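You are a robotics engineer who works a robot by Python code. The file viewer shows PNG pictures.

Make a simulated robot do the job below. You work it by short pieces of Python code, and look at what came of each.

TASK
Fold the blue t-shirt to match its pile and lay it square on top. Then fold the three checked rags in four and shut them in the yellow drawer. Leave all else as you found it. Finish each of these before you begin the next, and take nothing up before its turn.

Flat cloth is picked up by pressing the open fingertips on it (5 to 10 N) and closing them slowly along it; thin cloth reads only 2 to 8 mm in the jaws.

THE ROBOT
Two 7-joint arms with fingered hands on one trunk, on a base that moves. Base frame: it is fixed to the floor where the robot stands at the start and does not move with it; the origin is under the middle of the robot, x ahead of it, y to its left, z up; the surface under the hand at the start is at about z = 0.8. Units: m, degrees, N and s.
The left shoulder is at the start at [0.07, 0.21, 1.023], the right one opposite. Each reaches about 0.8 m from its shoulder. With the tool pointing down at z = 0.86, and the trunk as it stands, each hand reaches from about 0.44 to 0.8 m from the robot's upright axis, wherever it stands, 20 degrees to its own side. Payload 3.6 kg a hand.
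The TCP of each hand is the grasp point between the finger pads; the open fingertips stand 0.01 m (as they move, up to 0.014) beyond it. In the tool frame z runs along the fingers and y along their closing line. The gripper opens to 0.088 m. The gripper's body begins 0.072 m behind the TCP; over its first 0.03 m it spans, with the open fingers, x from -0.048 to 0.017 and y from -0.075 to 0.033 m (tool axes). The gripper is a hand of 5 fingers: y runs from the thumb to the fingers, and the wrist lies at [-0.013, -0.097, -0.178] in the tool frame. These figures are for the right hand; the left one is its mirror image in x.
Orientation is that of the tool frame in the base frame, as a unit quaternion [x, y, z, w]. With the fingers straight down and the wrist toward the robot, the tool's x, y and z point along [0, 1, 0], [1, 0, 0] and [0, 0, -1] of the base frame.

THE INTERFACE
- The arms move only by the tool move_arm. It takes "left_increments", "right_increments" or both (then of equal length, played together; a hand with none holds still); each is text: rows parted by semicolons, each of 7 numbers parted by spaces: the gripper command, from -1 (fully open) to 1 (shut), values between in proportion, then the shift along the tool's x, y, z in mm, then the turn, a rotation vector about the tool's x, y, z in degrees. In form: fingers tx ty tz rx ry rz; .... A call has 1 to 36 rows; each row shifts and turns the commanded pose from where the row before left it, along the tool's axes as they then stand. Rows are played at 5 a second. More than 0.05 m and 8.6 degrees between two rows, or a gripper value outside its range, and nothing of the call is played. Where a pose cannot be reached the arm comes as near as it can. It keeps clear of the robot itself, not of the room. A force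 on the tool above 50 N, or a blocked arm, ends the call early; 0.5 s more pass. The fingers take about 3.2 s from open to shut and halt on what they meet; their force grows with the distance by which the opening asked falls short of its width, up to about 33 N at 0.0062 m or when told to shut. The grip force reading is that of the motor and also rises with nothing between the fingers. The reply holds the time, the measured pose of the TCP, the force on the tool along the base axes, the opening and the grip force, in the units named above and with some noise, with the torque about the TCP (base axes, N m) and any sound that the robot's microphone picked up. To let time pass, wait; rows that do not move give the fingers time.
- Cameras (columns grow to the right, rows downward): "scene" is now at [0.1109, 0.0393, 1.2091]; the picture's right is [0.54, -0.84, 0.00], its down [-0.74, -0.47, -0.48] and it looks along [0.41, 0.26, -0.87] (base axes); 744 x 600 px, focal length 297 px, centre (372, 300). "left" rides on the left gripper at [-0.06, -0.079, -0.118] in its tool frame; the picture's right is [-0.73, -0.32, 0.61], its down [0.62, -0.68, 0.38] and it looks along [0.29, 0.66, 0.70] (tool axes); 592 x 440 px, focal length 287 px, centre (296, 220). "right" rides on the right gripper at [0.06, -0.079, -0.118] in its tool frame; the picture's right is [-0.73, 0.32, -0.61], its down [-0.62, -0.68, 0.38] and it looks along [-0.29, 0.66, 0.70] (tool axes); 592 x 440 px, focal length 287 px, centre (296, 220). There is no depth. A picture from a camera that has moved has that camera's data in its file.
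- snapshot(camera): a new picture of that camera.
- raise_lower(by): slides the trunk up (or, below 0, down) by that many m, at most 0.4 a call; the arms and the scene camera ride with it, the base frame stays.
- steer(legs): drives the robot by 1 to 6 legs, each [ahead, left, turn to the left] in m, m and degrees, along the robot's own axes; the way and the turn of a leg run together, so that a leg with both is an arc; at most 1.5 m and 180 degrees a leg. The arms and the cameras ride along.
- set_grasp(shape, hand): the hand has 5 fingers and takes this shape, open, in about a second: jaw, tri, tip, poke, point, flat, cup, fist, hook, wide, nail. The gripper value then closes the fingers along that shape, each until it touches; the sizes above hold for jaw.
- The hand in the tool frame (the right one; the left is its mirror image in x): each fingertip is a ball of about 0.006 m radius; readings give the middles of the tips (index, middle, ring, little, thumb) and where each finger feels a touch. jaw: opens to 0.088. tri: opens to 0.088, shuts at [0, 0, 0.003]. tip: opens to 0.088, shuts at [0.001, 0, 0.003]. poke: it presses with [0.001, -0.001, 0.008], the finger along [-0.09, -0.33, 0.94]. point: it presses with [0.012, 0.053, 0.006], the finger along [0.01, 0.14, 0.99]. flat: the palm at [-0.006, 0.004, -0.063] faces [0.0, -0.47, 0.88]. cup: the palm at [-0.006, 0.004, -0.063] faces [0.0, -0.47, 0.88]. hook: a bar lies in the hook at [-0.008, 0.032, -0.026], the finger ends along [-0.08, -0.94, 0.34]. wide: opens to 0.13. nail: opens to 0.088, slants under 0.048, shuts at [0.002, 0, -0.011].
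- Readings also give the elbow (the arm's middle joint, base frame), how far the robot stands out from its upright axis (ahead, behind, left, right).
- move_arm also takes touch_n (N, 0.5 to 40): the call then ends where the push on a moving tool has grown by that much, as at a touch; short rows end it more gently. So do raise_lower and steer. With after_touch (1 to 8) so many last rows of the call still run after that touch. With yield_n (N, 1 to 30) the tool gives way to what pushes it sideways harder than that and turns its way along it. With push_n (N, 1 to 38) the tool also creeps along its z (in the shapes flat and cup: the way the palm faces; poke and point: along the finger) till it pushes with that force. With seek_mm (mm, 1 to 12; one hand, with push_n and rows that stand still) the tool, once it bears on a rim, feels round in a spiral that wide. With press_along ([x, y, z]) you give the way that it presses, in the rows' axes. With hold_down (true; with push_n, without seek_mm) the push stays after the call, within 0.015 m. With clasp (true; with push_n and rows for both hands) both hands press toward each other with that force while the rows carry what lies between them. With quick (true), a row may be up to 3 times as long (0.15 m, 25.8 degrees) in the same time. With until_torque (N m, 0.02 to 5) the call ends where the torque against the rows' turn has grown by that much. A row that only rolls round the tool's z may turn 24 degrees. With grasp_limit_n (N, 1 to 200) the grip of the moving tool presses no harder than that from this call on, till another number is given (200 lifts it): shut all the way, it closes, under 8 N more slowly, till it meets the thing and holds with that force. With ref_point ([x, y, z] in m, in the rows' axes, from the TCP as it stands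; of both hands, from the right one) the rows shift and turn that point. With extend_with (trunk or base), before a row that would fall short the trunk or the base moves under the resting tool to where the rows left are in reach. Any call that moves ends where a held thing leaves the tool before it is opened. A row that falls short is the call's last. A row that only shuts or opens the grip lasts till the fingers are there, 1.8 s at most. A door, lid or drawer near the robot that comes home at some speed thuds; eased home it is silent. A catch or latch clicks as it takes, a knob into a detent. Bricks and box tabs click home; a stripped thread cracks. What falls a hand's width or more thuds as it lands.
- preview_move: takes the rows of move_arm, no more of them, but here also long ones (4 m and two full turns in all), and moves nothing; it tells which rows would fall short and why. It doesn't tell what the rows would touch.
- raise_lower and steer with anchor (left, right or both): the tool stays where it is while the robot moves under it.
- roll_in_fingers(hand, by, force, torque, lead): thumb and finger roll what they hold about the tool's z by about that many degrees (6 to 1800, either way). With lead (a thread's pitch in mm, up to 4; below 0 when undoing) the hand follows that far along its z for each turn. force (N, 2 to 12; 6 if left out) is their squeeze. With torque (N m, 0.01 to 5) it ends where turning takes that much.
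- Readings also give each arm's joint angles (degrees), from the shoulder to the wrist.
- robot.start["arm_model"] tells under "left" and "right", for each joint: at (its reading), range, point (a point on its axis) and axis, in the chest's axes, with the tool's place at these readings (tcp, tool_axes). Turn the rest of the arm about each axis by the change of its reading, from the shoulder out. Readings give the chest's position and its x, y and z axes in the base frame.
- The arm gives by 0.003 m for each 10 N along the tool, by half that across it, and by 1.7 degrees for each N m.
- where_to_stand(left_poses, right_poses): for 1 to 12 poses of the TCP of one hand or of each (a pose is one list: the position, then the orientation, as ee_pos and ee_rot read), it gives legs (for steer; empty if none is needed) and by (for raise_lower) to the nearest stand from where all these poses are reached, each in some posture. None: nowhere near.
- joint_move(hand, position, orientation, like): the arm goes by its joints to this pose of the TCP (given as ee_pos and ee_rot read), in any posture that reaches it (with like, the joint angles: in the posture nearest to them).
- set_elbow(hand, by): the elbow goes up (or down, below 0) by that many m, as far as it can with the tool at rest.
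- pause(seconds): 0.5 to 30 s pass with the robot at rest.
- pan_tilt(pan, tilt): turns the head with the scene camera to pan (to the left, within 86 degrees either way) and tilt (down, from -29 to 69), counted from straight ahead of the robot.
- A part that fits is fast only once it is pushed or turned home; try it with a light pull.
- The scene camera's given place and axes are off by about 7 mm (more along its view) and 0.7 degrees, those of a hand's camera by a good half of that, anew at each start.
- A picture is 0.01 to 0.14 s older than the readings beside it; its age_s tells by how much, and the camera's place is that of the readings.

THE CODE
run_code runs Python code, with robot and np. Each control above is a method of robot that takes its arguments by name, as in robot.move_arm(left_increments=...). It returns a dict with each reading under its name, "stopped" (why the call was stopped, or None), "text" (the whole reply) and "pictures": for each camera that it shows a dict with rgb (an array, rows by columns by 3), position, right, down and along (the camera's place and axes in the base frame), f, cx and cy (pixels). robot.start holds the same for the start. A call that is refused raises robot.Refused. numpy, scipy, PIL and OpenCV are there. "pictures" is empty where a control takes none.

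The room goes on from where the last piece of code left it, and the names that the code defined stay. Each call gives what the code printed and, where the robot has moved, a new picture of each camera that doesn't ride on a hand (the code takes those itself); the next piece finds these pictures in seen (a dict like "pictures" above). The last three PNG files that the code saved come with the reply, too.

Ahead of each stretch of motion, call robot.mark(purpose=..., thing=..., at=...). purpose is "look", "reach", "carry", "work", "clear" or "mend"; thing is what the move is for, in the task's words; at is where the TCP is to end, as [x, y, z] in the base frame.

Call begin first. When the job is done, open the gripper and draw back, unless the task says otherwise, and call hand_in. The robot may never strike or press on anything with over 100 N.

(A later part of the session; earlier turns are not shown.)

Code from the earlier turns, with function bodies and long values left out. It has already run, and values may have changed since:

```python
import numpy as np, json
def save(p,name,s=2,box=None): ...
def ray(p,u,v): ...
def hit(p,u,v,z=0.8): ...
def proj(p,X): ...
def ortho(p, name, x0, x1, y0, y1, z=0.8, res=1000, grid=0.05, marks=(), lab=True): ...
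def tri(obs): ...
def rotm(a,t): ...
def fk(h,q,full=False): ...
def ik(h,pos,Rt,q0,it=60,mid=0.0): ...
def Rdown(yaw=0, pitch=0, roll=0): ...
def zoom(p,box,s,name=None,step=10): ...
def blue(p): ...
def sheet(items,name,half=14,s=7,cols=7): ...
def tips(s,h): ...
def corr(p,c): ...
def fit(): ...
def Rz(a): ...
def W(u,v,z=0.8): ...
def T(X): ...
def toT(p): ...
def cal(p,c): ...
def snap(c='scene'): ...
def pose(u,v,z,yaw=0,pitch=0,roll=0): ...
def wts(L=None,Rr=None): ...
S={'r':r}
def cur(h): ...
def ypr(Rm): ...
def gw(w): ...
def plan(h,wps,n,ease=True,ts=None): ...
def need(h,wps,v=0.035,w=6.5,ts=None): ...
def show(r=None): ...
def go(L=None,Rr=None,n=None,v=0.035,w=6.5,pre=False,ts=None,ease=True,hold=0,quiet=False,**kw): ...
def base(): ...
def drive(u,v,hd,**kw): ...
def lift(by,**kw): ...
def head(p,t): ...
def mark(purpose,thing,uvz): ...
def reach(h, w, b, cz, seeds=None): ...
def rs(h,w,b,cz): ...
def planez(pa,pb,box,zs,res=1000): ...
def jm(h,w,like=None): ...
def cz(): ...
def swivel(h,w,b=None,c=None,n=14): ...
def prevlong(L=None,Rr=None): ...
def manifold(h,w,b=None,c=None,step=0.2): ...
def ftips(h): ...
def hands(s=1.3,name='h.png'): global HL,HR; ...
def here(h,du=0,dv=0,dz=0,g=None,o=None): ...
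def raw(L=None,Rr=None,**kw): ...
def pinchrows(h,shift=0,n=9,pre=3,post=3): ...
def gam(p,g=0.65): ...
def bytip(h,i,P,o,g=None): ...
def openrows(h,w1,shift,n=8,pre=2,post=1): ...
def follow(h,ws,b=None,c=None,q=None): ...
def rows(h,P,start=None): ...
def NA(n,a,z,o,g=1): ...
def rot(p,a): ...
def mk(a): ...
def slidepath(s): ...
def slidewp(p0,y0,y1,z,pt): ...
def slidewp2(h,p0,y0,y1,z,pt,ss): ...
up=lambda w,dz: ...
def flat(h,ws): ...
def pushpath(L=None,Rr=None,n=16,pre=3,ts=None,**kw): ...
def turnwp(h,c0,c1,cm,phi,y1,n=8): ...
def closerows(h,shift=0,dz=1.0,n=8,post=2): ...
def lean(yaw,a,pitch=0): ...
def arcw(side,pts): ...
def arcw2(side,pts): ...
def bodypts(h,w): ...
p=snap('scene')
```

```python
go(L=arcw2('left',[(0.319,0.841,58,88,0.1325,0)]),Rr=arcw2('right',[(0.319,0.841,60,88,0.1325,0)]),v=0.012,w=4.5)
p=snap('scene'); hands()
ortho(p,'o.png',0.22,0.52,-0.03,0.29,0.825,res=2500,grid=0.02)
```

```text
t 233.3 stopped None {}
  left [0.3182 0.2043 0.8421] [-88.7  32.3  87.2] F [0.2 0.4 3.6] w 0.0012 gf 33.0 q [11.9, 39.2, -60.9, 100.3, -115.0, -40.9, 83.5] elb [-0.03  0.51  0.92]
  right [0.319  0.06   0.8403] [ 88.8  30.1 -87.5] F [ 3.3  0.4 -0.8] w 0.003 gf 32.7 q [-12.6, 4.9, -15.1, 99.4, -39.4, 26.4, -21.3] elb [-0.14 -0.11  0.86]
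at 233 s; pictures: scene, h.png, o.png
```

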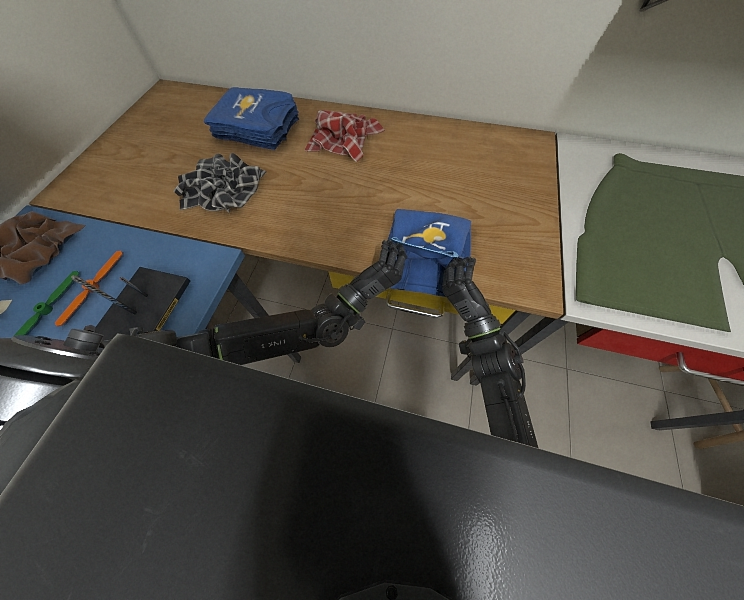

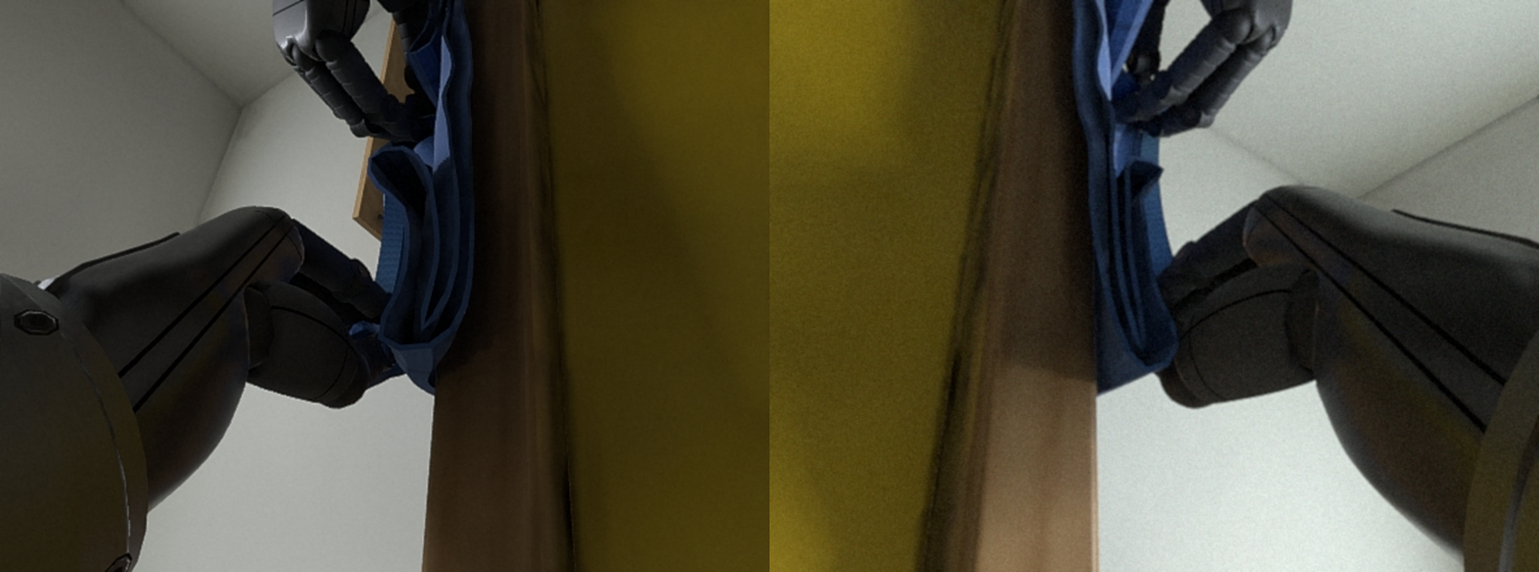

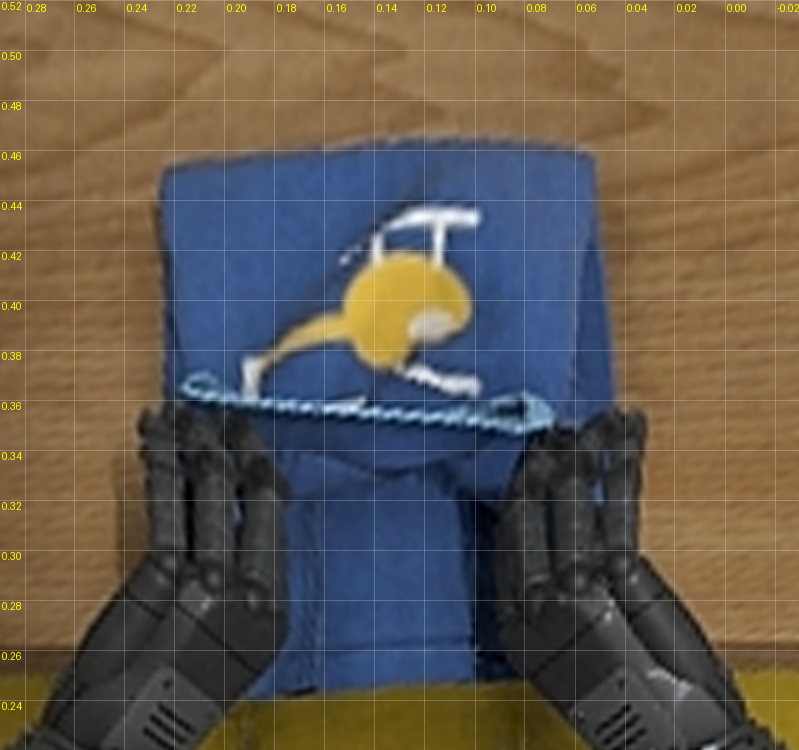

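```python
mark('clear','blue t-shirt',(0.24,0.26,0.89))
g=gw(0.022)
def rel(h):
    sg=1 if h=='left' else -1
    return [(0.317,0.1325+sg*0.073,0.843,*lean(-sg*59,88),g),(0.285,0.1325+sg*0.078,0.856,*lean(-sg*59,86),g),(0.255,0.1325+sg*0.105,0.875,*lean(-sg*55,78),g),(0.245,0.1325+sg*0.13,0.895,*lean(-sg*50,70),g)]
go(L=rel('left'),Rr=rel('right'),n=20,ts=[0.3,0.55,0.8,1.0],ease=False) if False else None
go(L=rel('left'),Rr=rel('right'),n=20,pre=True)
```

```text
20 rows: every row is in reach
left fingertips at the last pose, as now bent (base frame): [[0.199, 0.294, 0.896], [0.203, 0.301, 0.908], [0.198, 0.316, 0.915], [0.19, 0.324, 0.928], [0.193, 0.303, 0.902]]
right fingertips at the last pose, as now bent (base frame): [[0.244, 0.063, 0.898], [0.246, 0.049, 0.902], [0.25, 0.036, 0.913], [0.245, 0.028, 0.926], [0.237, 0.053, 0.894]]
at 233 s; pictures: scene
```

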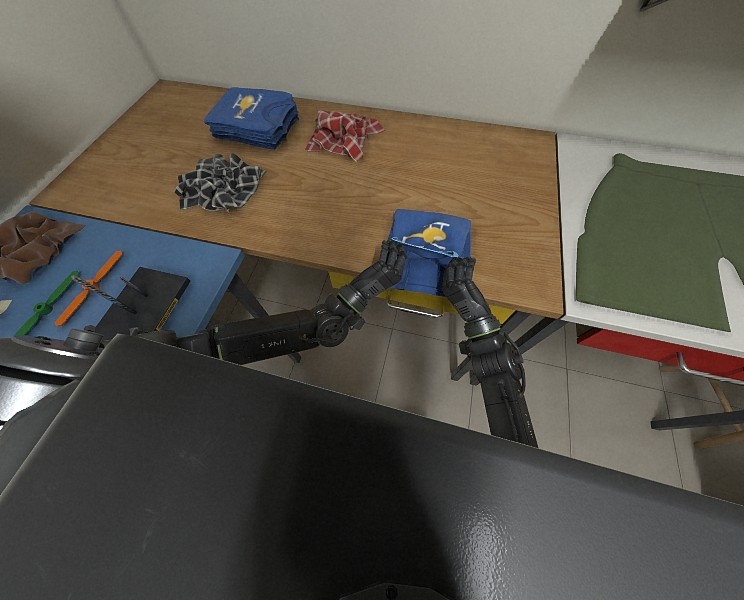

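```python
go(L=rel('left'),Rr=rel('right'),n=20,ts=[0.35,0.6,0.82,1.0],ease=False)
p=snap('scene'); hands()
ortho(p,'o.png',0.22,0.52,-0.03,0.29,0.825,res=2500,grid=0.02)
```

```text
t 238.0 stopped None {}
  left [0.2455 0.2631 0.896 ] [-74.2  37.1  64.6] F [0.2 1.6 3.1] w 0.0207 gf 0.1 q [-4.5, 59.0, -48.9, 131.1, -83.3, -36.9, 69.4] elb [-0.09  0.58  0.99]
  right [0.245  0.0025 0.8963] [ 74.   37.2 -64.5] F [ 3.4 -1.9 -0.1] w 0.0216 gf 0.1 q [-26.4, 26.5, -16.9, 130.8, -29.6, -1.8, -2.0] elb [-0.2  -0.22  0.9 ]
at 238 s; pictures: scene, h.png, o.png
```

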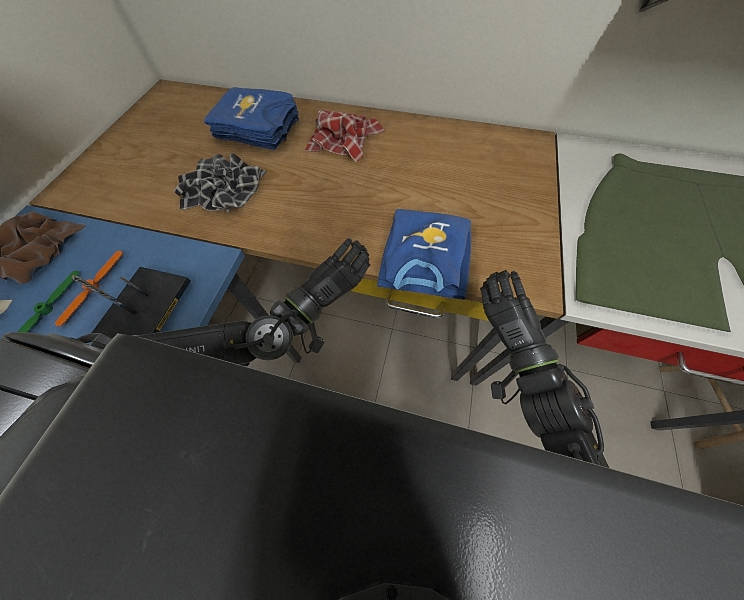

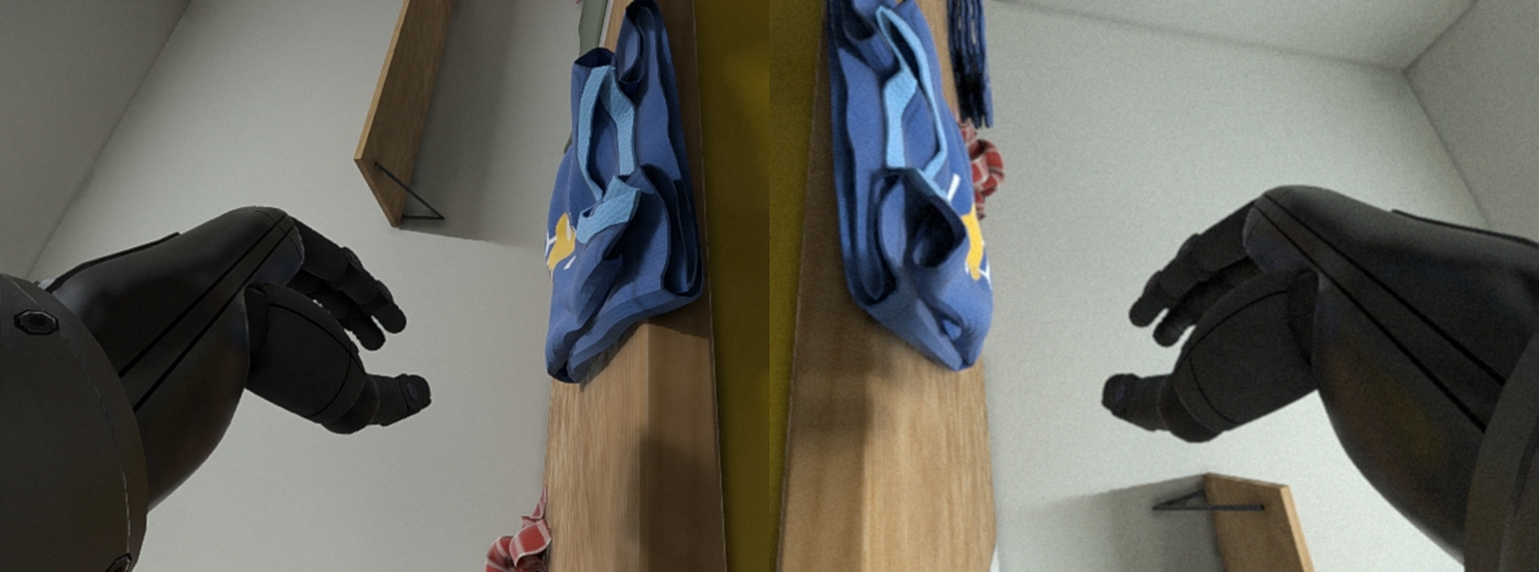

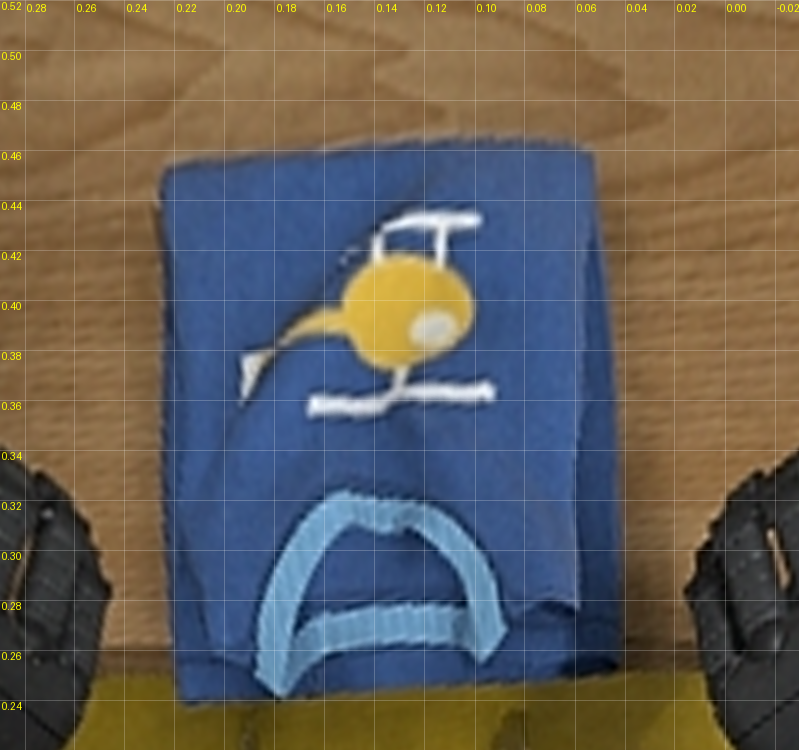

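```python
zoom(gam(HL),(400,0,560,310),3.5,'a.png',20)
zoom(gam(HR),(30,0,190,310),3.5,'b.png',20)
zoom(p,(370,195,490,305),8,'s.png')
```

```text
at 238 s; pictures: a.png, b.png, s.png
```

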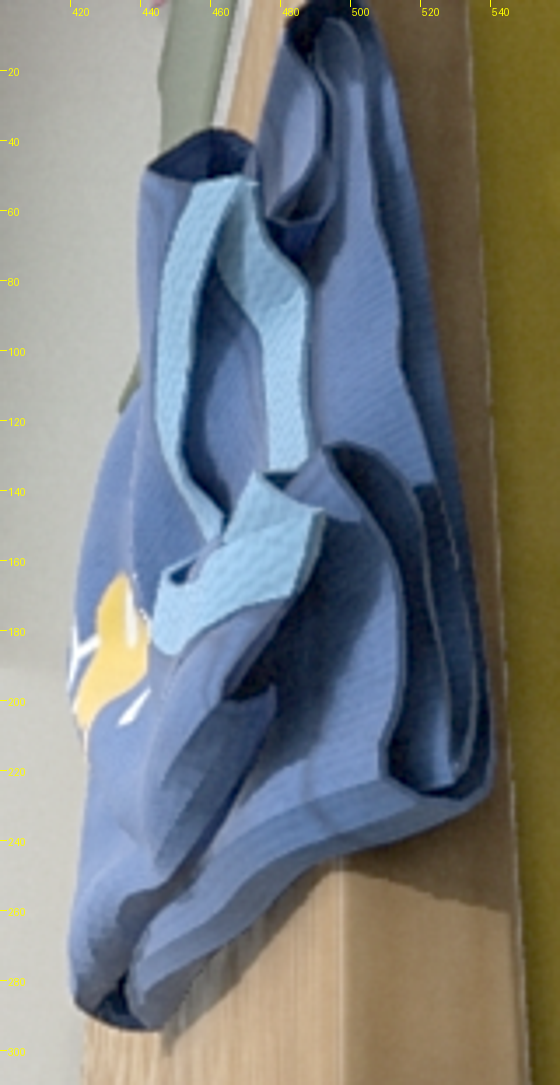

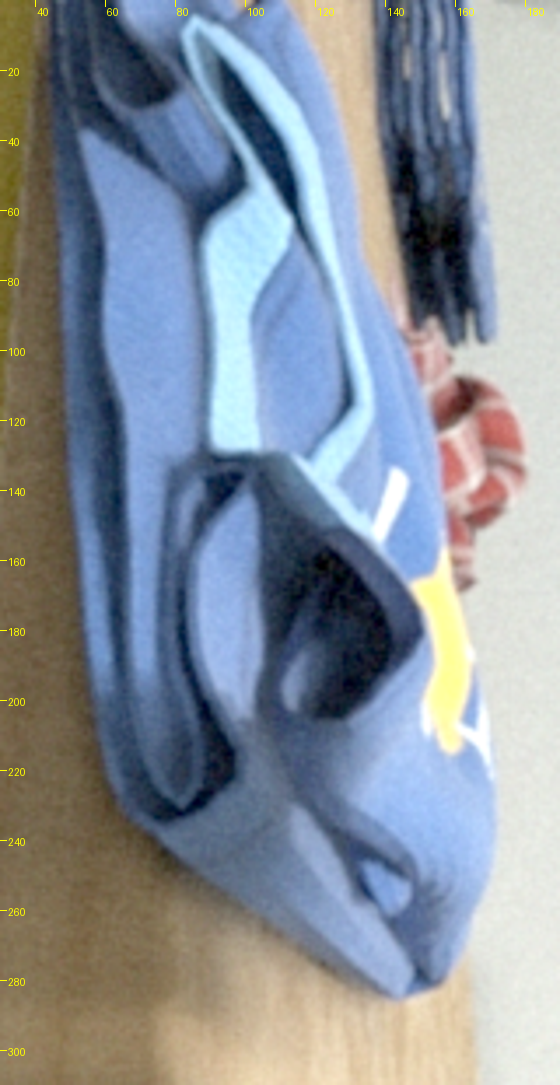

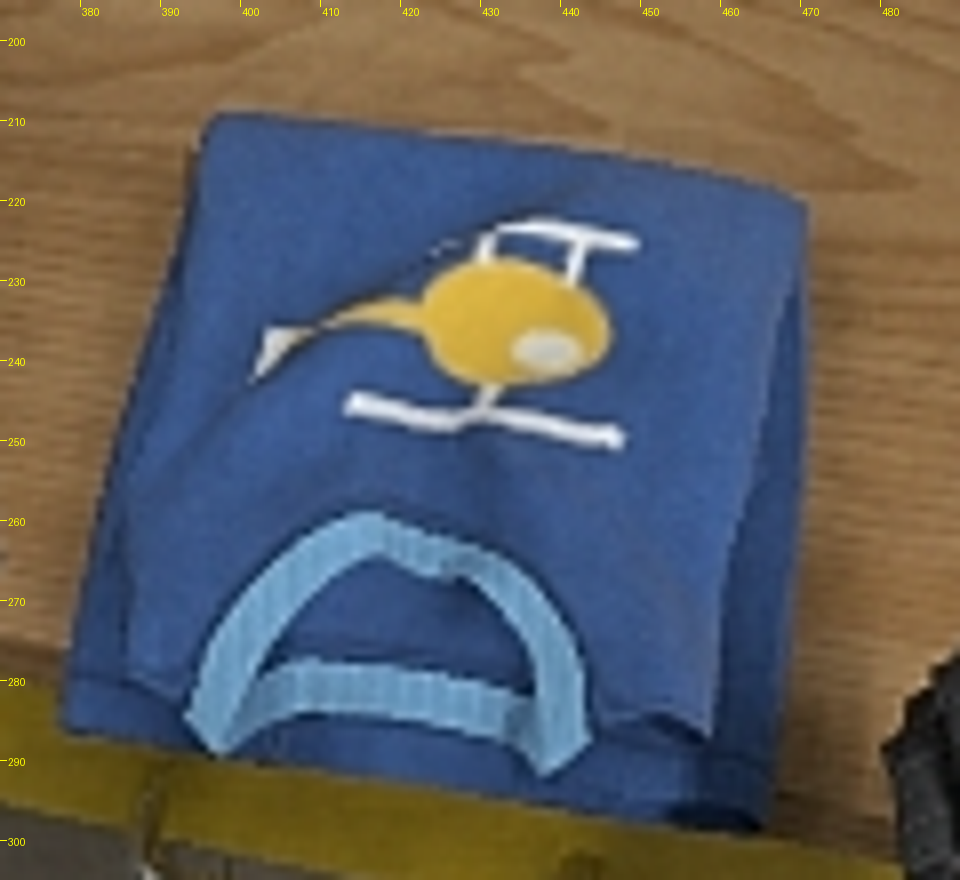

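```python
for nm,ob in {'L collar tip':[(HL,492,146),(HR,85,5),(p,397.5,289)],'R collar tip':[(HL,470,50),(HR,112,130),(p,438,292)],
 'L hem bottom':[(HL,541,220),(p,378,286)],'R hem corner':[(HL,497,0),(HR,75,236),(p,464,298.5)],
 'R shoulder':[(HL,440,48),(HR,151,175),(p,458.5,287)],'L shoulder':[(HL,478,196),(p,386,279)],
 'L fold':[(HL,432,293),(p,397,209.5)],'R fold':[(HR,150,284),(p,470.5,220.5)],'rotor L':[(HL,437,205),(HR,144,135),(p,413.5,245.5)],'rotor R':[(HR,138,152),(p,447.5,249.5)]}.items():
    X,e=tri(ob); print(nm,np.round(X,3),e)
```

```text
L collar tip [0.249 0.178 0.808] [array([2.7, 0.9]), array([6.1, 5.6]), array([-0.5,  1.2])]
R collar tip [0.258 0.096 0.818] [array([3.4, 0.6]), array([5.7, 1.1]), array([0.1, 0.6])]
L hem bottom [0.257 0.219 0.788] [array([-5.1,  6.7]), array([1.1, 1.3])]
R hem corner [0.266 0.039 0.801] [array([4.7, 0.5]), array([ 8.7, -1.6]), array([0.6, 0.7])]
R shoulder [0.27  0.068 0.836] [array([ 4.2, -7.4]), array([6.9, 8.9]), array([-3.8, -0.9])]
L shoulder [0.264 0.204 0.813] [array([-3.3,  5.1]), array([1. , 1.2])]
L fold [0.46  0.225 0.816] [array([-0.1,  0.2]), array([0.1, 0.1])]
R fold [0.477 0.051 0.806] [array([0.2, 0.3]), array([-0.2,  0. ])]
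rotor L [0.355 0.166 0.824] [array([1.6, 1.8]), array([3.4, 1.6]), array([-0.,  1.])]
rotor R [0.337 0.111 0.831] [array([19.4, 25.2]), array([-9.8,  6.6])]
at 238 s; pictures: none, as the robot has not moved
```

```python
print(S['r']['stands out'], base(), cz())
b=(0.07,0.31,50)
for c in (1.08,1.14):
  for (yl,yr,pt) in [(50,80,45),(50,80,60),(55,85,55)]:
    print('== c',c,yl,yr,pt)
    follow('left',[(0.65,0.70,1.06,yl,pt,0),(0.65,0.785,1.05,yl,pt,0),(0.65,0.615,0.88,yl,pt,0)],b,c,[30,40,-40,70,0,-20,0])
    follow('right',[(0.762,0.70,1.06,yr,pt,0),(0.762,0.785,1.05,yr,pt,0),(0.762,0.615,0.88,yr,pt,0)],b,c,[30,40,-40,70,0,-20,0])
```

```text
[0.43, 0.27, 0.54, 0.41] [-0.16909615  0.12280102 -0.4       ] 1.1642
== c 1.08 50 80 45
   left [0.65, 0.7, 1.06, 50.0, 45.0, 0.0] [ 84 -21 -71  50  -5 -71  74] err 0.000 mg 2 elb [0.23 0.62 1.06] wr [0.52 0.56 1.12]
   left [0.65, 0.785, 1.05, 50.0, 45.0, 0.0] [ 88 -16 -77  40   2 -57  76] err 0.000 mg 6 elb [0.22 0.64 1.08] wr [0.52 0.64 1.11]
   left [0.65, 0.615, 0.88, 50.0, 45.0, 0.0] [ 62 -23 -80  44 -26 -72  90] err 0.083 mg 0 elb [0.22 0.59 0.96] wr [0.51 0.53 0.92]
   right [0.762, 0.7, 1.06, 80.0, 45.0, 0.0] [ 71  41 -42  61  97 -37 -36] err 0.000 mg 43 elb [0.57 0.29 1.02] wr [0.74 0.51 1.12]
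   right [0.762, 0.785, 1.05, 80.0, 45.0, 0.0] [ 79  20 -30  31  90 -40 -54] err 0.000 mg 28 elb [0.53 0.39 1.05] wr [0.74 0.59 1.11]
   right [0.762, 0.615, 0.88, 80.0, 45.0, 0.0] [ 34  36  -7  70  96 -43 -59] err 0.000 mg 38 elb [0.52 0.24 0.89] wr [0.74 0.42 0.94]
== c 1.08 50 80 60
   left [0.65, 0.7, 1.06, 50.0, 60.0, 0.0] [ 73 -21 -66  54 -33 -67  79] err 0.000 mg 2 elb [0.23 0.62 1.01] wr [0.51 0.55 1.07]
   left [0.65, 0.785, 1.05, 50.0, 60.0, 0.0] [ 78 -15 -71  45 -28 -56  86] err 0.000 mg 7 elb [0.22 0.65 1.03] wr [0.51 0.64 1.06]
   left [0.65, 0.615, 0.88, 50.0, 60.0, 0.0] [ 54 -23 -78  38 -52 -70  99] err 0.105 mg 0 elb [0.21 0.57 0.93] wr [0.49 0.54 0.86]
   right [0.762, 0.7, 1.06, 80.0, 60.0, 0.0] [ 92  51 -96  64  36  20  57] err 0.000 mg 50 elb [0.58 0.25 1.08] wr [0.74 0.5  1.07]
   right [0.762, 0.785, 1.05, 80.0, 60.0, 0.0] [ 87  30 -87  37  18  25  70] err 0.000 mg 34 elb [0.55 0.36 1.07] wr [0.74 0.58 1.06]
   right [0.762, 0.615, 0.88, 80.0, 60.0, 0.0] [ 51  55 -63  65  24  32  47] err 0.000 mg 49 elb [0.56 0.2  0.97] wr [0.74 0.41 0.89]
== c 1.08 55 85 55
   left [0.65, 0.7, 1.06, 55.0, 55.0, 0.0] [ 79 -23 -70  47 -23 -72  80] err 0.019 mg 0 elb [0.24 0.61 1.04] wr [0.52 0.56 1.08]
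   left [0.65, 0.785, 1.05, 55.0, 55.0, 0.0] [ 83 -20 -74  37 -18 -60  85] err 0.000 mg 3 elb [0.23 0.63 1.05] wr [0.52 0.63 1.07]
   left [0.65, 0.615, 0.88, 55.0, 55.0, 0.0] [ 57 -23 -79  36 -43 -74  96] err 0.145 mg 0 elb [0.21 0.58 0.94] wr [0.5  0.55 0.87]
   right [0.762, 0.7, 1.06, 85.0, 55.0, 0.0] [ 63  35 -23  57 104 -42 -56] err 0.000 mg 38 elb [0.56 0.31 0.99] wr [0.76 0.5  1.08]
   right [0.762, 0.785, 1.05, 85.0, 55.0, 0.0] [ 80  15  -7  19  94 -47 -80] err 0.000 mg 16 elb [0.52 0.41 1.06] wr [0.76 0.58 1.07]
   right [0.762, 0.615, 0.88, 85.0, 55.0, 0.0] [ 35  27   8  61 101 -55 -78] err 0.000 mg 25 elb [0.5  0.27 0.88] wr [0.76 0.41 0.9 ]
== c 1.14 50 80 45
   left [0.65, 0.7, 1.06, 50.0, 45.0, 0.0] [ 75 -21 -69  51 -15 -69  76] err 0.000 mg 1 elb [0.23 0.62 1.08] wr [0.52 0.56 1.12]
   left [0.65, 0.785, 1.05, 50.0, 45.0, 0.0] [ 80 -16 -75  40  -8 -56  80] err 0.000 mg 6 elb [0.22 0.64 1.1 ] wr [0.52 0.64 1.11]
   left [0.65, 0.615, 0.88, 50.0, 45.0, 0.0] [ 56 -23 -82  34 -33 -66  97] err 0.125 mg 0 elb [0.21 0.58 0.99] wr [0.49 0.56 0.91]
   right [0.762, 0.7, 1.06, 80.0, 45.0, 0.0] [ 63  41 -40  62 101 -33 -43] err 0.000 mg 47 elb [0.57 0.28 1.05] wr [0.74 0.51 1.12]
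   right [0.762, 0.785, 1.05, 80.0, 45.0, 0.0] [ 73  18 -24  31  92 -39 -62] err 0.000 mg 28 elb [0.53 0.39 1.08] wr [0.74 0.59 1.11]
   right [0.762, 0.615, 0.88, 80.0, 45.0, 0.0] [ 32  30   0  62  97 -46 -72] err 0.000 mg 35 elb [0.5  0.26 0.93] wr [0.74 0.42 0.94]
== c 1.14 50 80 60
   left [0.65, 0.7, 1.06, 50.0, 60.0, 0.0] [ 66 -21 -67  51 -41 -64  84] err 0.000 mg 1 elb [0.22 0.61 1.04] wr [0.51 0.55 1.07]
   left [0.65, 0.785, 1.05, 50.0, 60.0, 0.0] [ 72 -17 -71  41 -37 -54  93] err 0.000 mg 6 elb [0.22 0.63 1.06] wr [0.51 0.64 1.06]
   left [0.65, 0.615, 0.88, 50.0, 60.0, 0.0] [ 48 -23 -77  36 -61 -69 105] err 0.102 mg 0 elb [0.2  0.56 0.96] wr [0.47 0.53 0.87]
   right [0.762, 0.7, 1.06, 80.0, 60.0, 0.0] [ 82  49 -90  62  39  23  49] err 0.000 mg 56 elb [0.58 0.26 1.11] wr [0.74 0.5  1.07]
   right [0.762, 0.785, 1.05, 80.0, 60.0, 0.0] [ 80  27 -84  32  21  29  63] err 0.000 mg 29 elb [0.55 0.37 1.09] wr [0.74 0.58 1.06]
   right [0.762, 0.615, 0.88, 80.0, 60.0, 0.0] [ 48  49 -64  53  25  40  44] err 0.000 mg 40 elb [0.55 0.22 1.  ] wr [0.74 0.41 0.89]
== c 1.14 55 85 55
   left [0.65, 0.7, 1.06, 55.0, 55.0, 0.0] [ 71 -23 -70  45 -31 -70  84] err 0.025 mg 0 elb [0.23 0.6  1.06] wr [0.52 0.56 1.08]
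   left [0.65, 0.785, 1.05, 55.0, 55.0, 0.0] [ 76 -21 -73  34 -27 -58  90] err 0.000 mg 1 elb [0.23 0.62 1.08] wr [0.52 0.63 1.07]
   left [0.65, 0.615, 0.88, 55.0, 55.0, 0.0] [ 50 -23 -78  34 -51 -73 101] err 0.138 mg 0 elb [0.2  0.57 0.97] wr [0.48 0.54 0.88]
   right [0.762, 0.7, 1.06, 85.0, 55.0, 0.0] [ 87  47 -97  56  24  29  68] err 0.000 mg 49 elb [0.58 0.27 1.12] wr [0.76 0.5  1.08]
   right [0.762, 0.785, 1.05, 85.0, 55.0, 0.0] [ 83  19 -84  11   4  43  79] err 0.002 mg 9 elb [0.52 0.41 1.11] wr [0.75 0.58 1.07]
   right [0.762, 0.615, 0.88, 85.0, 55.0, 0.0] [ 52  48 -66  49  12  42  56] err 0.000 mg 38 elb [0.56 0.23 1.01] wr [0.76 0.41 0.9 ]
at 238 s; pictures: none, as the robot has not moved
```

```python
def mg_at(h,ws,b,c,q0):
    Rb=Rz(b[2]); q=q0; m=99
    for w in ws:
        q,e,mg=ik(h,Rb.T@(np.array(w[:3])-[b[0],b[1],c]),Rb.T@Rdown(*w[3:6]),q,it=40)
        m=min(m,mg if e<0.002 else -1000*e)
    return m
import itertools
for hd in (25,32,40,48):
  for c in (1.05,1.12):
    b=(0.07,0.31,hd)
    L=[round(mg_at('left',[(0.652,0.785,1.05,y,45,0),(0.652,0.70,0.99,y,45,0),(0.652,0.615,0.88,y,45,0)],b,c,[80,-10,-70,40,0,-50,76])) for y in (25,35,45,55)]
    Rr=[round(mg_at('right',[(0.762,0.785,1.05,y,45,0),(0.762,0.70,0.99,y,45,0),(0.762,0.615,0.88,y,45,0)],b,c,[79,20,-30,31,90,-40,-54])) for y in (60,70,80,90)]
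    print(hd,c,'L',L,'R',Rr)
```

```text
25 1.05 L [15, 5, -10, -24] R [-1452, -1339, -1364, -141]
25 1.12 L [22, 11, 6, 0] R [-57, -1337, -127, -140]
32 1.05 L [18, 10, 1, 1] R [-1446, -69, -89, -108]
32 1.12 L [26, 15, 8, 4] R [-1511, -64, -88, -107]
40 1.05 L [23, 13, 6, -5] R [26, -15, -1403, -1354]
40 1.12 L [22, 16, 8, -6] R [29, -6, -1430, -69]
48 1.05 L [14, 8, 1, -92] R [45, 40, 11, -1377]
48 1.12 L [12, 6, -25, -134] R [45, 42, 20, -1402]
at 238 s; pictures: none, as the robot has not moved
```

```python
oL=(-42,45,0); oR=(-10,45,0)
def idx(h,P,o,w):
    # TCP pose that puts the index tip centre at P for opening w
    sg=1 if h=='right' else -1
    loc=np.array([sg*0.005,w/2+0.0055,0.0025]); return (*(np.array(P)-Rdown(*o)@loc),*o,gw(w))
PL=[idx('left',(0.285,0.195,0.90),oL,0.085),idx('left',(0.30,0.186,0.85),oL,0.085),idx('left',(0.30,0.186,0.819),oL,0.07),idx('left',(0.275,0.186,0.819),oL,0.06),idx('left',(0.258,0.186,0.822),oL,0.005)]
PR=[idx('right',(0.285,0.07,0.90),oR,0.085),idx('right',(0.305,0.083,0.85),oR,0.085),idx('right',(0.305,0.083,0.819),oR,0.07),idx('right',(0.275,0.083,0.819),oR,0.06),idx('right',(0.262,0.083,0.822),oR,0.005)]
follow('left',PL); follow('right',PR)
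for w in PL[1:]: print(bodypts('left',w))
for w in PR[1:]: print(bodypts('right',w))
```

```text
left [0.262, 0.223, 0.868, -42.0, 45.0, 0.0] [  4  57 -43 124 -43 -10  86] err 0.000 mg 19 elb [-0.06  0.58  0.98] wr [0.13 0.36 0.93]
   left [0.277, 0.214, 0.818, -42.0, 45.0, 0.0] [ -1  46 -38 113 -45  -2  79] err 0.000 mg 30 elb [-0.08  0.54  0.94] wr [0.14 0.35 0.88]
   left [0.281, 0.21, 0.792, -42.0, 45.0, 0.0] [ -3  40 -35 108 -43   3  73] err 0.000 mg 36 elb [-0.09  0.52  0.92] wr [0.14 0.35 0.85]
   left [0.258, 0.208, 0.796, -42.0, 45.0, 0.0] [ -7  41 -34 112 -41   2  69] err 0.000 mg 32 elb [-0.1   0.52  0.92] wr [0.12 0.35 0.85]
   left [0.256, 0.195, 0.818, -42.0, 45.0, 0.0] [ -3  44 -39 117 -38  -5  69] err 0.000 mg 27 elb [-0.09  0.53  0.93] wr [0.12 0.33 0.88]
   right [0.249, 0.071, 0.868, -10.0, 45.0, 0.0] [-20  -2 -38 122 -76 -47  59] err 0.000 mg 21 elb [-0.19 -0.06  0.87] wr [0.06 0.09 0.93]
   right [0.269, 0.084, 0.818, -10.0, 45.0, 0.0] [-11   4 -43 110 -78 -54  73] err 0.000 mg 26 elb [-0.14 -0.09  0.86] wr [0.08 0.11 0.88]
   right [0.274, 0.083, 0.792, -10.0, 45.0, 0.0] [-10   5 -43 104 -80 -54  79] err 0.000 mg 26 elb [-0.13 -0.1   0.86] wr [0.08 0.1  0.85]
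   right [0.248, 0.083, 0.796, -10.0, 45.0, 0.0] [-14   6 -44 108 -83 -55  79] err 0.000 mg 26 elb [-0.16 -0.1   0.86] wr [0.05 0.1  0.85]
   right [0.254, 0.079, 0.818, -10.0, 45.0, 0.0] [-14   5 -43 112 -79 -54  73] err 0.000 mg 26 elb [-0.15 -0.1   0.86] wr [0.06 0.1  0.88]
{'cam': [0.133, 0.262, 0.845], 'wrist': [0.141, 0.353, 0.875], 'b0': [0.225, 0.325, 0.825], 'b1': [0.282, 0.274, 0.901], 'b2': [0.181, 0.277, 0.825], 'b3': [0.238, 0.226, 0.901], 'thumb_open': [0.262, 0.227, 0.796], 'index': [0.286, 0.199, 0.83], 'little': [0.305, 0.237, 0.84]}
{'cam': [0.137, 0.259, 0.82], 'wrist': [0.145, 0.35, 0.849], 'b0': [0.229, 0.321, 0.799], 'b1': [0.286, 0.27, 0.876], 'b2': [0.185, 0.273, 0.799], 'b3': [0.242, 0.222, 0.876], 'thumb_open': [0.266, 0.224, 0.77], 'index': [0.289, 0.195, 0.804], 'little': [0.309, 0.233, 0.815]}
{'cam': [0.115, 0.256, 0.823], 'wrist': [0.123, 0.347, 0.853], 'b0': [0.206, 0.319, 0.803], 'b1': [0.263, 0.268, 0.879], 'b2': [0.163, 0.271, 0.803], 'b3': [0.22, 0.22, 0.879], 'thumb_open': [0.243, 0.221, 0.774], 'index': [0.267, 0.193, 0.808], 'little': [0.287, 0.231, 0.818]}
{'cam': [0.112, 0.243, 0.846], 'wrist': [0.12, 0.334, 0.875], 'b0': [0.204, 0.306, 0.825], 'b1': [0.261, 0.255, 0.902], 'b2': [0.16, 0.258, 0.825], 'b3': [0.217, 0.207, 0.902], 'thumb_open': [0.241, 0.208, 0.796], 'index': [0.265, 0.18, 0.83], 'little': [0.284, 0.218, 0.841]}
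{'cam': [0.142, 0.168, 0.845], 'wrist': [0.075, 0.105, 0.875], 'b0': [0.149, 0.057, 0.825], 'b1': [0.224, 0.043, 0.901], 'b2': [0.16, 0.121, 0.825], 'b3': [0.236, 0.107, 0.901], 'thumb_open': [0.249, 0.088, 0.796], 'index': [0.286, 0.086, 0.83], 'little': [0.268, 0.048, 0.84]}
{'cam': [0.147, 0.167, 0.82], 'wrist': [0.08, 0.104, 0.849], 'b0': [0.154, 0.056, 0.799], 'b1': [0.23, 0.042, 0.876], 'b2': [0.166, 0.12, 0.799], 'b3': [0.241, 0.106, 0.876], 'thumb_open': [0.254, 0.087, 0.77], 'index': [0.291, 0.085, 0.804], 'little': [0.274, 0.047, 0.815]}
{'cam': [0.121, 0.166, 0.823], 'wrist': [0.054, 0.104, 0.853], 'b0': [0.128, 0.055, 0.803], 'b1': [0.203, 0.042, 0.879], 'b2': [0.139, 0.119, 0.803], 'b3': [0.214, 0.106, 0.879], 'thumb_open': [0.227, 0.086, 0.774], 'index': [0.265, 0.085, 0.808], 'little': [0.247, 0.046, 0.818]}
{'cam': [0.127, 0.163, 0.846], 'wrist': [0.06, 0.1, 0.875], 'b0': [0.134, 0.052, 0.825], 'b1': [0.209, 0.038, 0.902], 'b2': [0.145, 0.116, 0.825], 'b3': [0.221, 0.102, 0.902], 'thumb_open': [0.234, 0.083, 0.796], 'index': [0.271, 0.081, 0.83], 'little': [0.253, 0.043, 0.841]}
at 238 s; pictures: none, as the robot has not moved
```

```python
mark('reach','blue t-shirt',PL[1][:3])
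r=go(L=PL[:2],Rr=PR[:2],pre=True)
if 'every row' in r['text']:
    go(L=PL[:2],Rr=PR[:2],hold=3)
    p=snap('scene'); hands()
    ortho(p,'o.png',0.18,0.52,-0.03,0.31,0.825,res=2500,grid=0.02)
    print(np.round(ftips('left'),3)); print(np.round(ftips('right'),3))
```

```text
19 rows: every row is in reach
left fingertips at the last pose, as now bent (base frame): [[0.243, 0.249, 0.829], [0.25, 0.261, 0.829], [0.255, 0.274, 0.831], [0.257, 0.288, 0.84], [0.225, 0.266, 0.805]]
right fingertips at the last pose, as now bent (base frame): [[0.263, 0.137, 0.827], [0.263, 0.123, 0.827], [0.261, 0.109, 0.829], [0.256, 0.096, 0.838], [0.239, 0.132, 0.802]]
t 243.6 stopped None {}
  left [0.2773 0.2136 0.8187] [-41.4  45.2  -0.2] F [0.4 1.4 1.7] w 0.0819 gf 0.1 q [-0.9, 45.9, -38.4, 114.4, -48.7, -3.0, 83.0] elb [-0.07  0.54  0.94]
  right [0.2685 0.0844 0.8173] [-9.4 45.  -0.6] F [ 2.5 -1.6  0.8] w 0.0807 gf 0.0 q [-7.8, 8.5, -47.6, 110.6, -75.3, -59.8, 74.3] elb [-0.12 -0.11  0.86]
[[0.301 0.186 0.851]
 [0.311 0.196 0.85 ]
 [0.318 0.208 0.853]
 [0.318 0.226 0.862]
 [0.252 0.236 0.783]]
[[0.305 0.083 0.849]
 [0.302 0.069 0.849]
 [0.299 0.056 0.852]
 [0.284 0.045 0.862]
 [0.235 0.09  0.781]]
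at 244 s; pictures: scene, h.png, o.png
```

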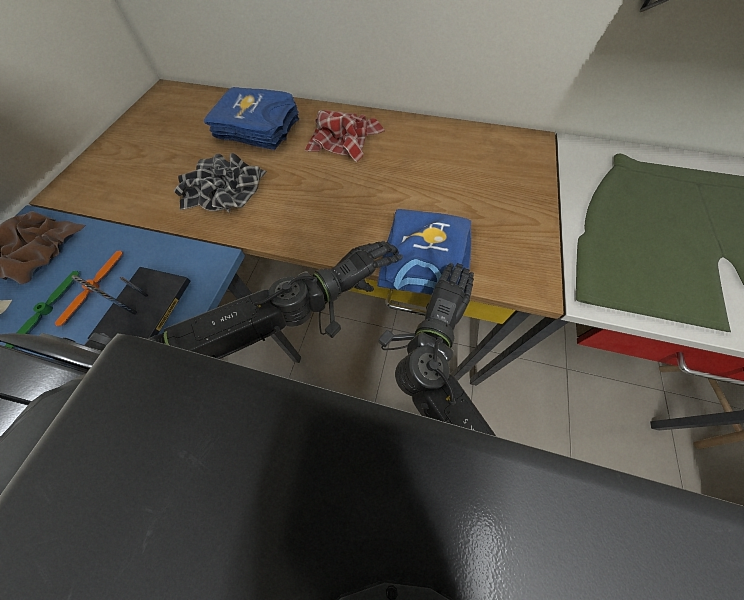

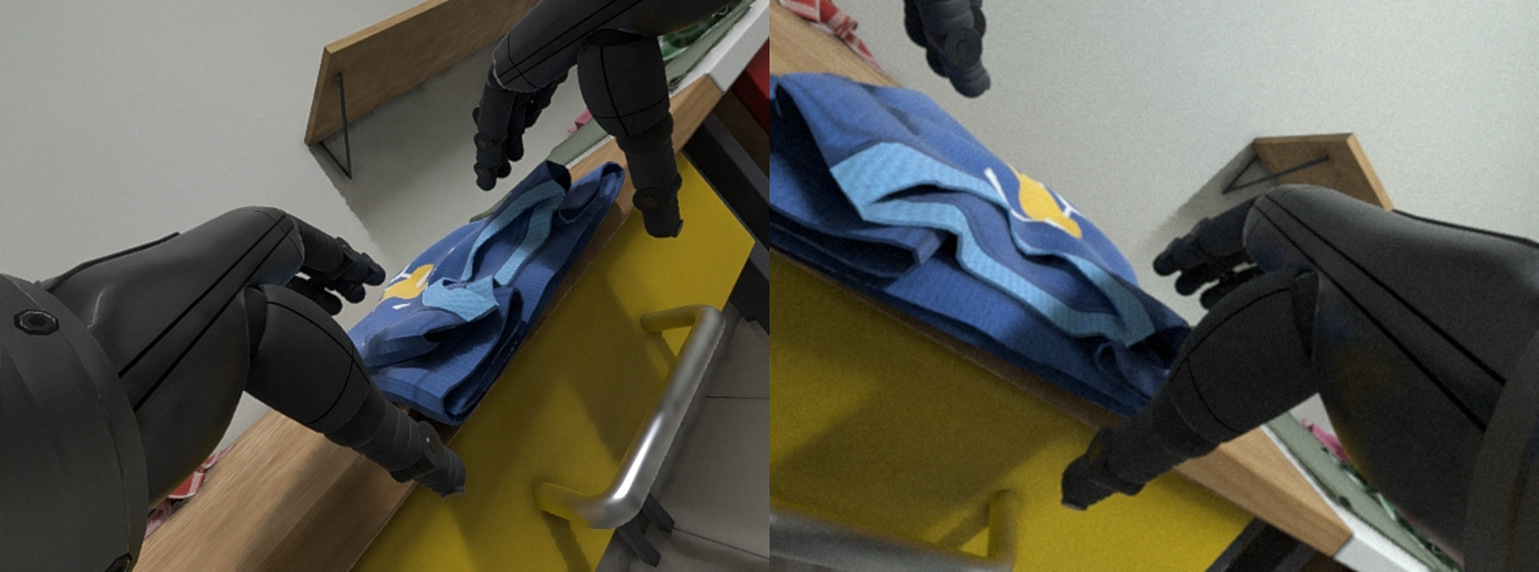

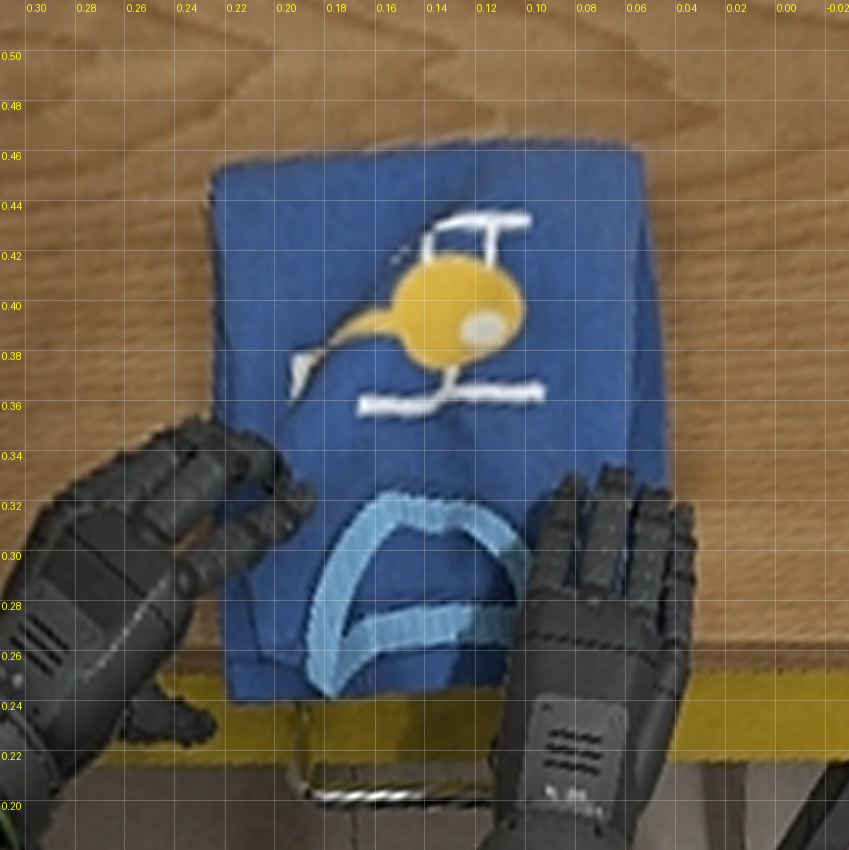

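```python
mark('work','blue t-shirt',PL[3][:3])
F0={h:np.array(S['r'][h+'_force']) if h+'_force' in S['r'] else None for h in ('left','right')}
go(L=[idx('left',(0.30,0.186,0.819),oL,0.072)],Rr=[idx('right',(0.305,0.083,0.820),oR,0.072)],v=0.012,hold=3)
print(np.round(ftips('left'),4)); print(np.round(ftips('right'),4))
print([ (k,S['r'][k]) for k in S['r'] if 'touch' in k or 'feel' in k])
p=snap('scene'); hands()
```

```text
t 245.4 stopped None {}
  left [0.2799 0.2104 0.7921] [-42.3  44.8   0.2] F [0.2 1.7 2.4] w 0.0756 gf 3.4 q [-3.2, 40.4, -35.1, 108.9, -50.6, 2.5, 80.3] elb [-0.08  0.52  0.92]
  right [0.2735 0.0835 0.7926] [-10.   45.2   0.2] F [ 2.4 -0.7  0.9] w 0.0747 gf 3.2 q [-7.1, 8.7, -47.4, 105.3, -77.7, -58.4, 80.6] elb [-0.12 -0.11  0.86]
[[0.3002 0.1854 0.8174]
 [0.3097 0.196  0.819 ]
 [0.3178 0.2069 0.8227]
 [0.3205 0.2225 0.8311]
 [0.2586 0.2293 0.7595]]
[[0.3062 0.0827 0.8169]
 [0.303  0.0696 0.8202]
 [0.2986 0.0555 0.8223]
 [0.2876 0.0443 0.8316]
 [0.2467 0.0874 0.7607]]
[]
at 245 s; pictures: scene, h.png
```

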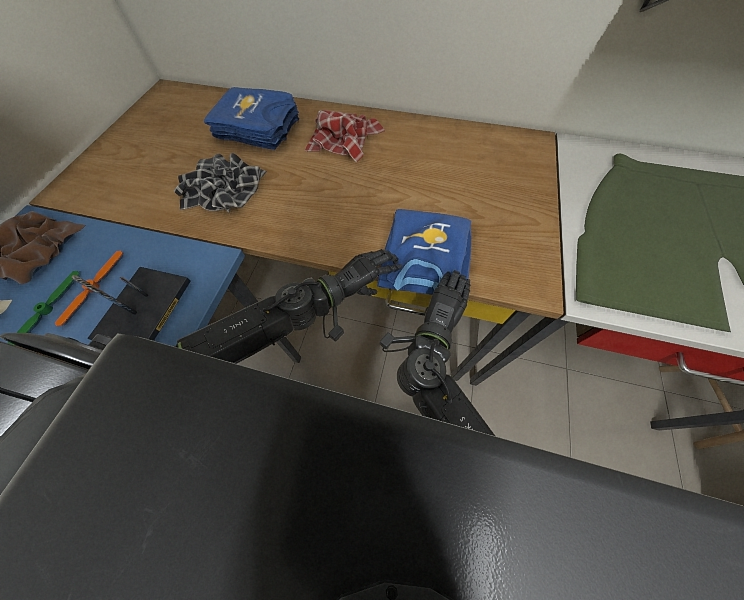

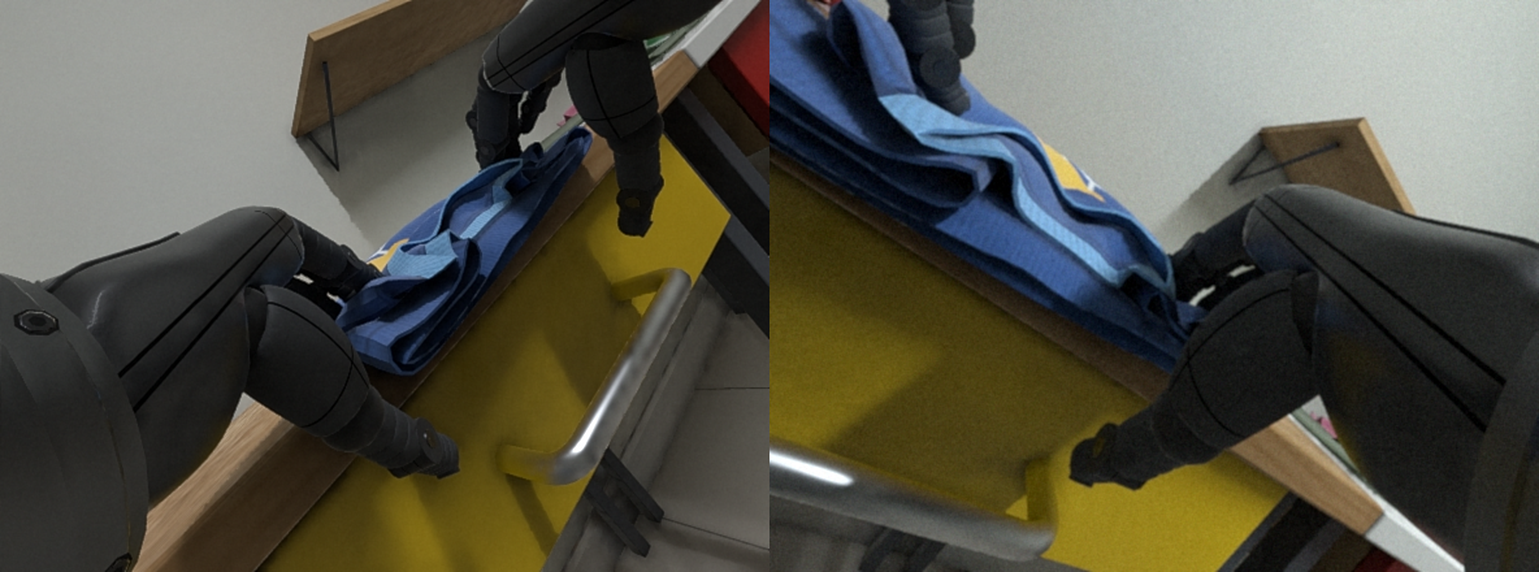

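```python
go(L=[here('left',dz=-0.003)],Rr=[here('right',dz=-0.0035)],n=2,hold=3)
print(np.round(ftips('left'),4)); print(np.round(ftips('right'),4))
```

```text
t 247.1 stopped None {}
  left [0.2799 0.2106 0.7893] [-42.3  44.8   0.2] F [0.6 1.5 2.3] w 0.072 gf 0.0 q [-3.6, 39.8, -34.5, 108.3, -50.8, 3.2, 79.8] elb [-0.09  0.52  0.92]
  right [0.2744 0.0837 0.7886] [-10.   45.2   0.2] F [ 2.2 -1.1  0.4] w 0.0717 gf 0.2 q [-6.9, 8.6, -47.4, 104.3, -78.1, -58.3, 81.5] elb [-0.12 -0.11  0.86]
[[0.3011 0.1853 0.8163]
 [0.3097 0.1953 0.8182]
 [0.3172 0.2077 0.8187]
 [0.3206 0.2226 0.8283]
 [0.2586 0.2295 0.7567]]
[[0.3069 0.0834 0.8187]
 [0.3059 0.0691 0.8172]
 [0.2994 0.0557 0.8183]
 [0.2884 0.0445 0.8276]
 [0.2476 0.0876 0.7567]]
at 247 s; pictures: scene
```

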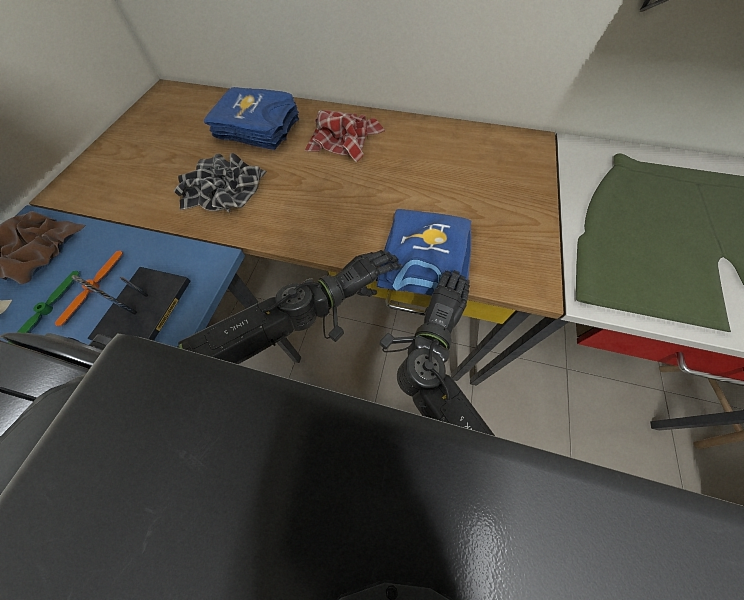

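```python
print(S['r']['text'])
```

```text
time: 247.1
left_ee_pos: [0.2364, 0.2585, 0.7893]
left_ee_rot: [0.807, 0.451, 0.187, 0.332]
left_contact_force: [0.3, 1.6, 2.3]
left_mean force: [0.37, 1.64, 2.23]
left_wrist_torque: [0.09, 0.24, -0.17]
left_width: 0.072
left_finger_force: 0.0
left_shape: jaw
left_fingertips: [[-0.0045, 0.0422, 0.0039], [0.0087, 0.0433, 0.0023], [0.023, 0.0417, 0.0], [0.0363, 0.0431, -0.0121], [-0.0004, -0.0432, 0.0031]]
left_joint angles: [-3.6, 39.8, -34.5, 108.3, -50.8, 3.2, 79.8]
left_elbow: [-0.18, 0.492, 0.917]
right_ee_pos: [0.2543, 0.1327, 0.7886]
right_ee_rot: [0.649, 0.657, 0.274, 0.269]
right_contact_force: [2.4, -0.7, 0.4]
right_mean force: [3.0, -0.93, 1.82]
right_wrist_torque: [0.12, 0.09, 0.07]
right_width: 0.0717
right_finger_force: 0.2
right_shape: jaw
right_fingertips: [[0.0054, 0.044, 0.0015], [-0.0089, 0.044, 0.0036], [-0.0232, 0.0419, -0.0001], [-0.0361, 0.0422, -0.013], [-0.0008, -0.0417, 0.0033]]
right_joint angles: [-6.9, 8.6, -47.4, 104.3, -78.1, -58.3, 81.5]
right_elbow: [-0.095, -0.132, 0.858]
left joints allow a turn about the tool's z of: [250.0, -120.0]
right joints allow a turn about the tool's z of: [40.0, -260.0]
trunk travel left (down, up): [-0.7, 0.24]
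robot x, y, heading: [-0.1888, 0.0896, 10.2]
stands out: [0.5, 0.27, 0.47, 0.3]
chest position: [-0.1872, 0.0917, 1.1642]
chest axes: [[0.9845, 0.1753, -0.0011], [-0.1753, 0.9845, -0.0008], [0.0009, 0.0009, 1.0]]
head pan, tilt: [15.0, 62.0]
at 247 s; pictures: none, as the robot has not moved
```

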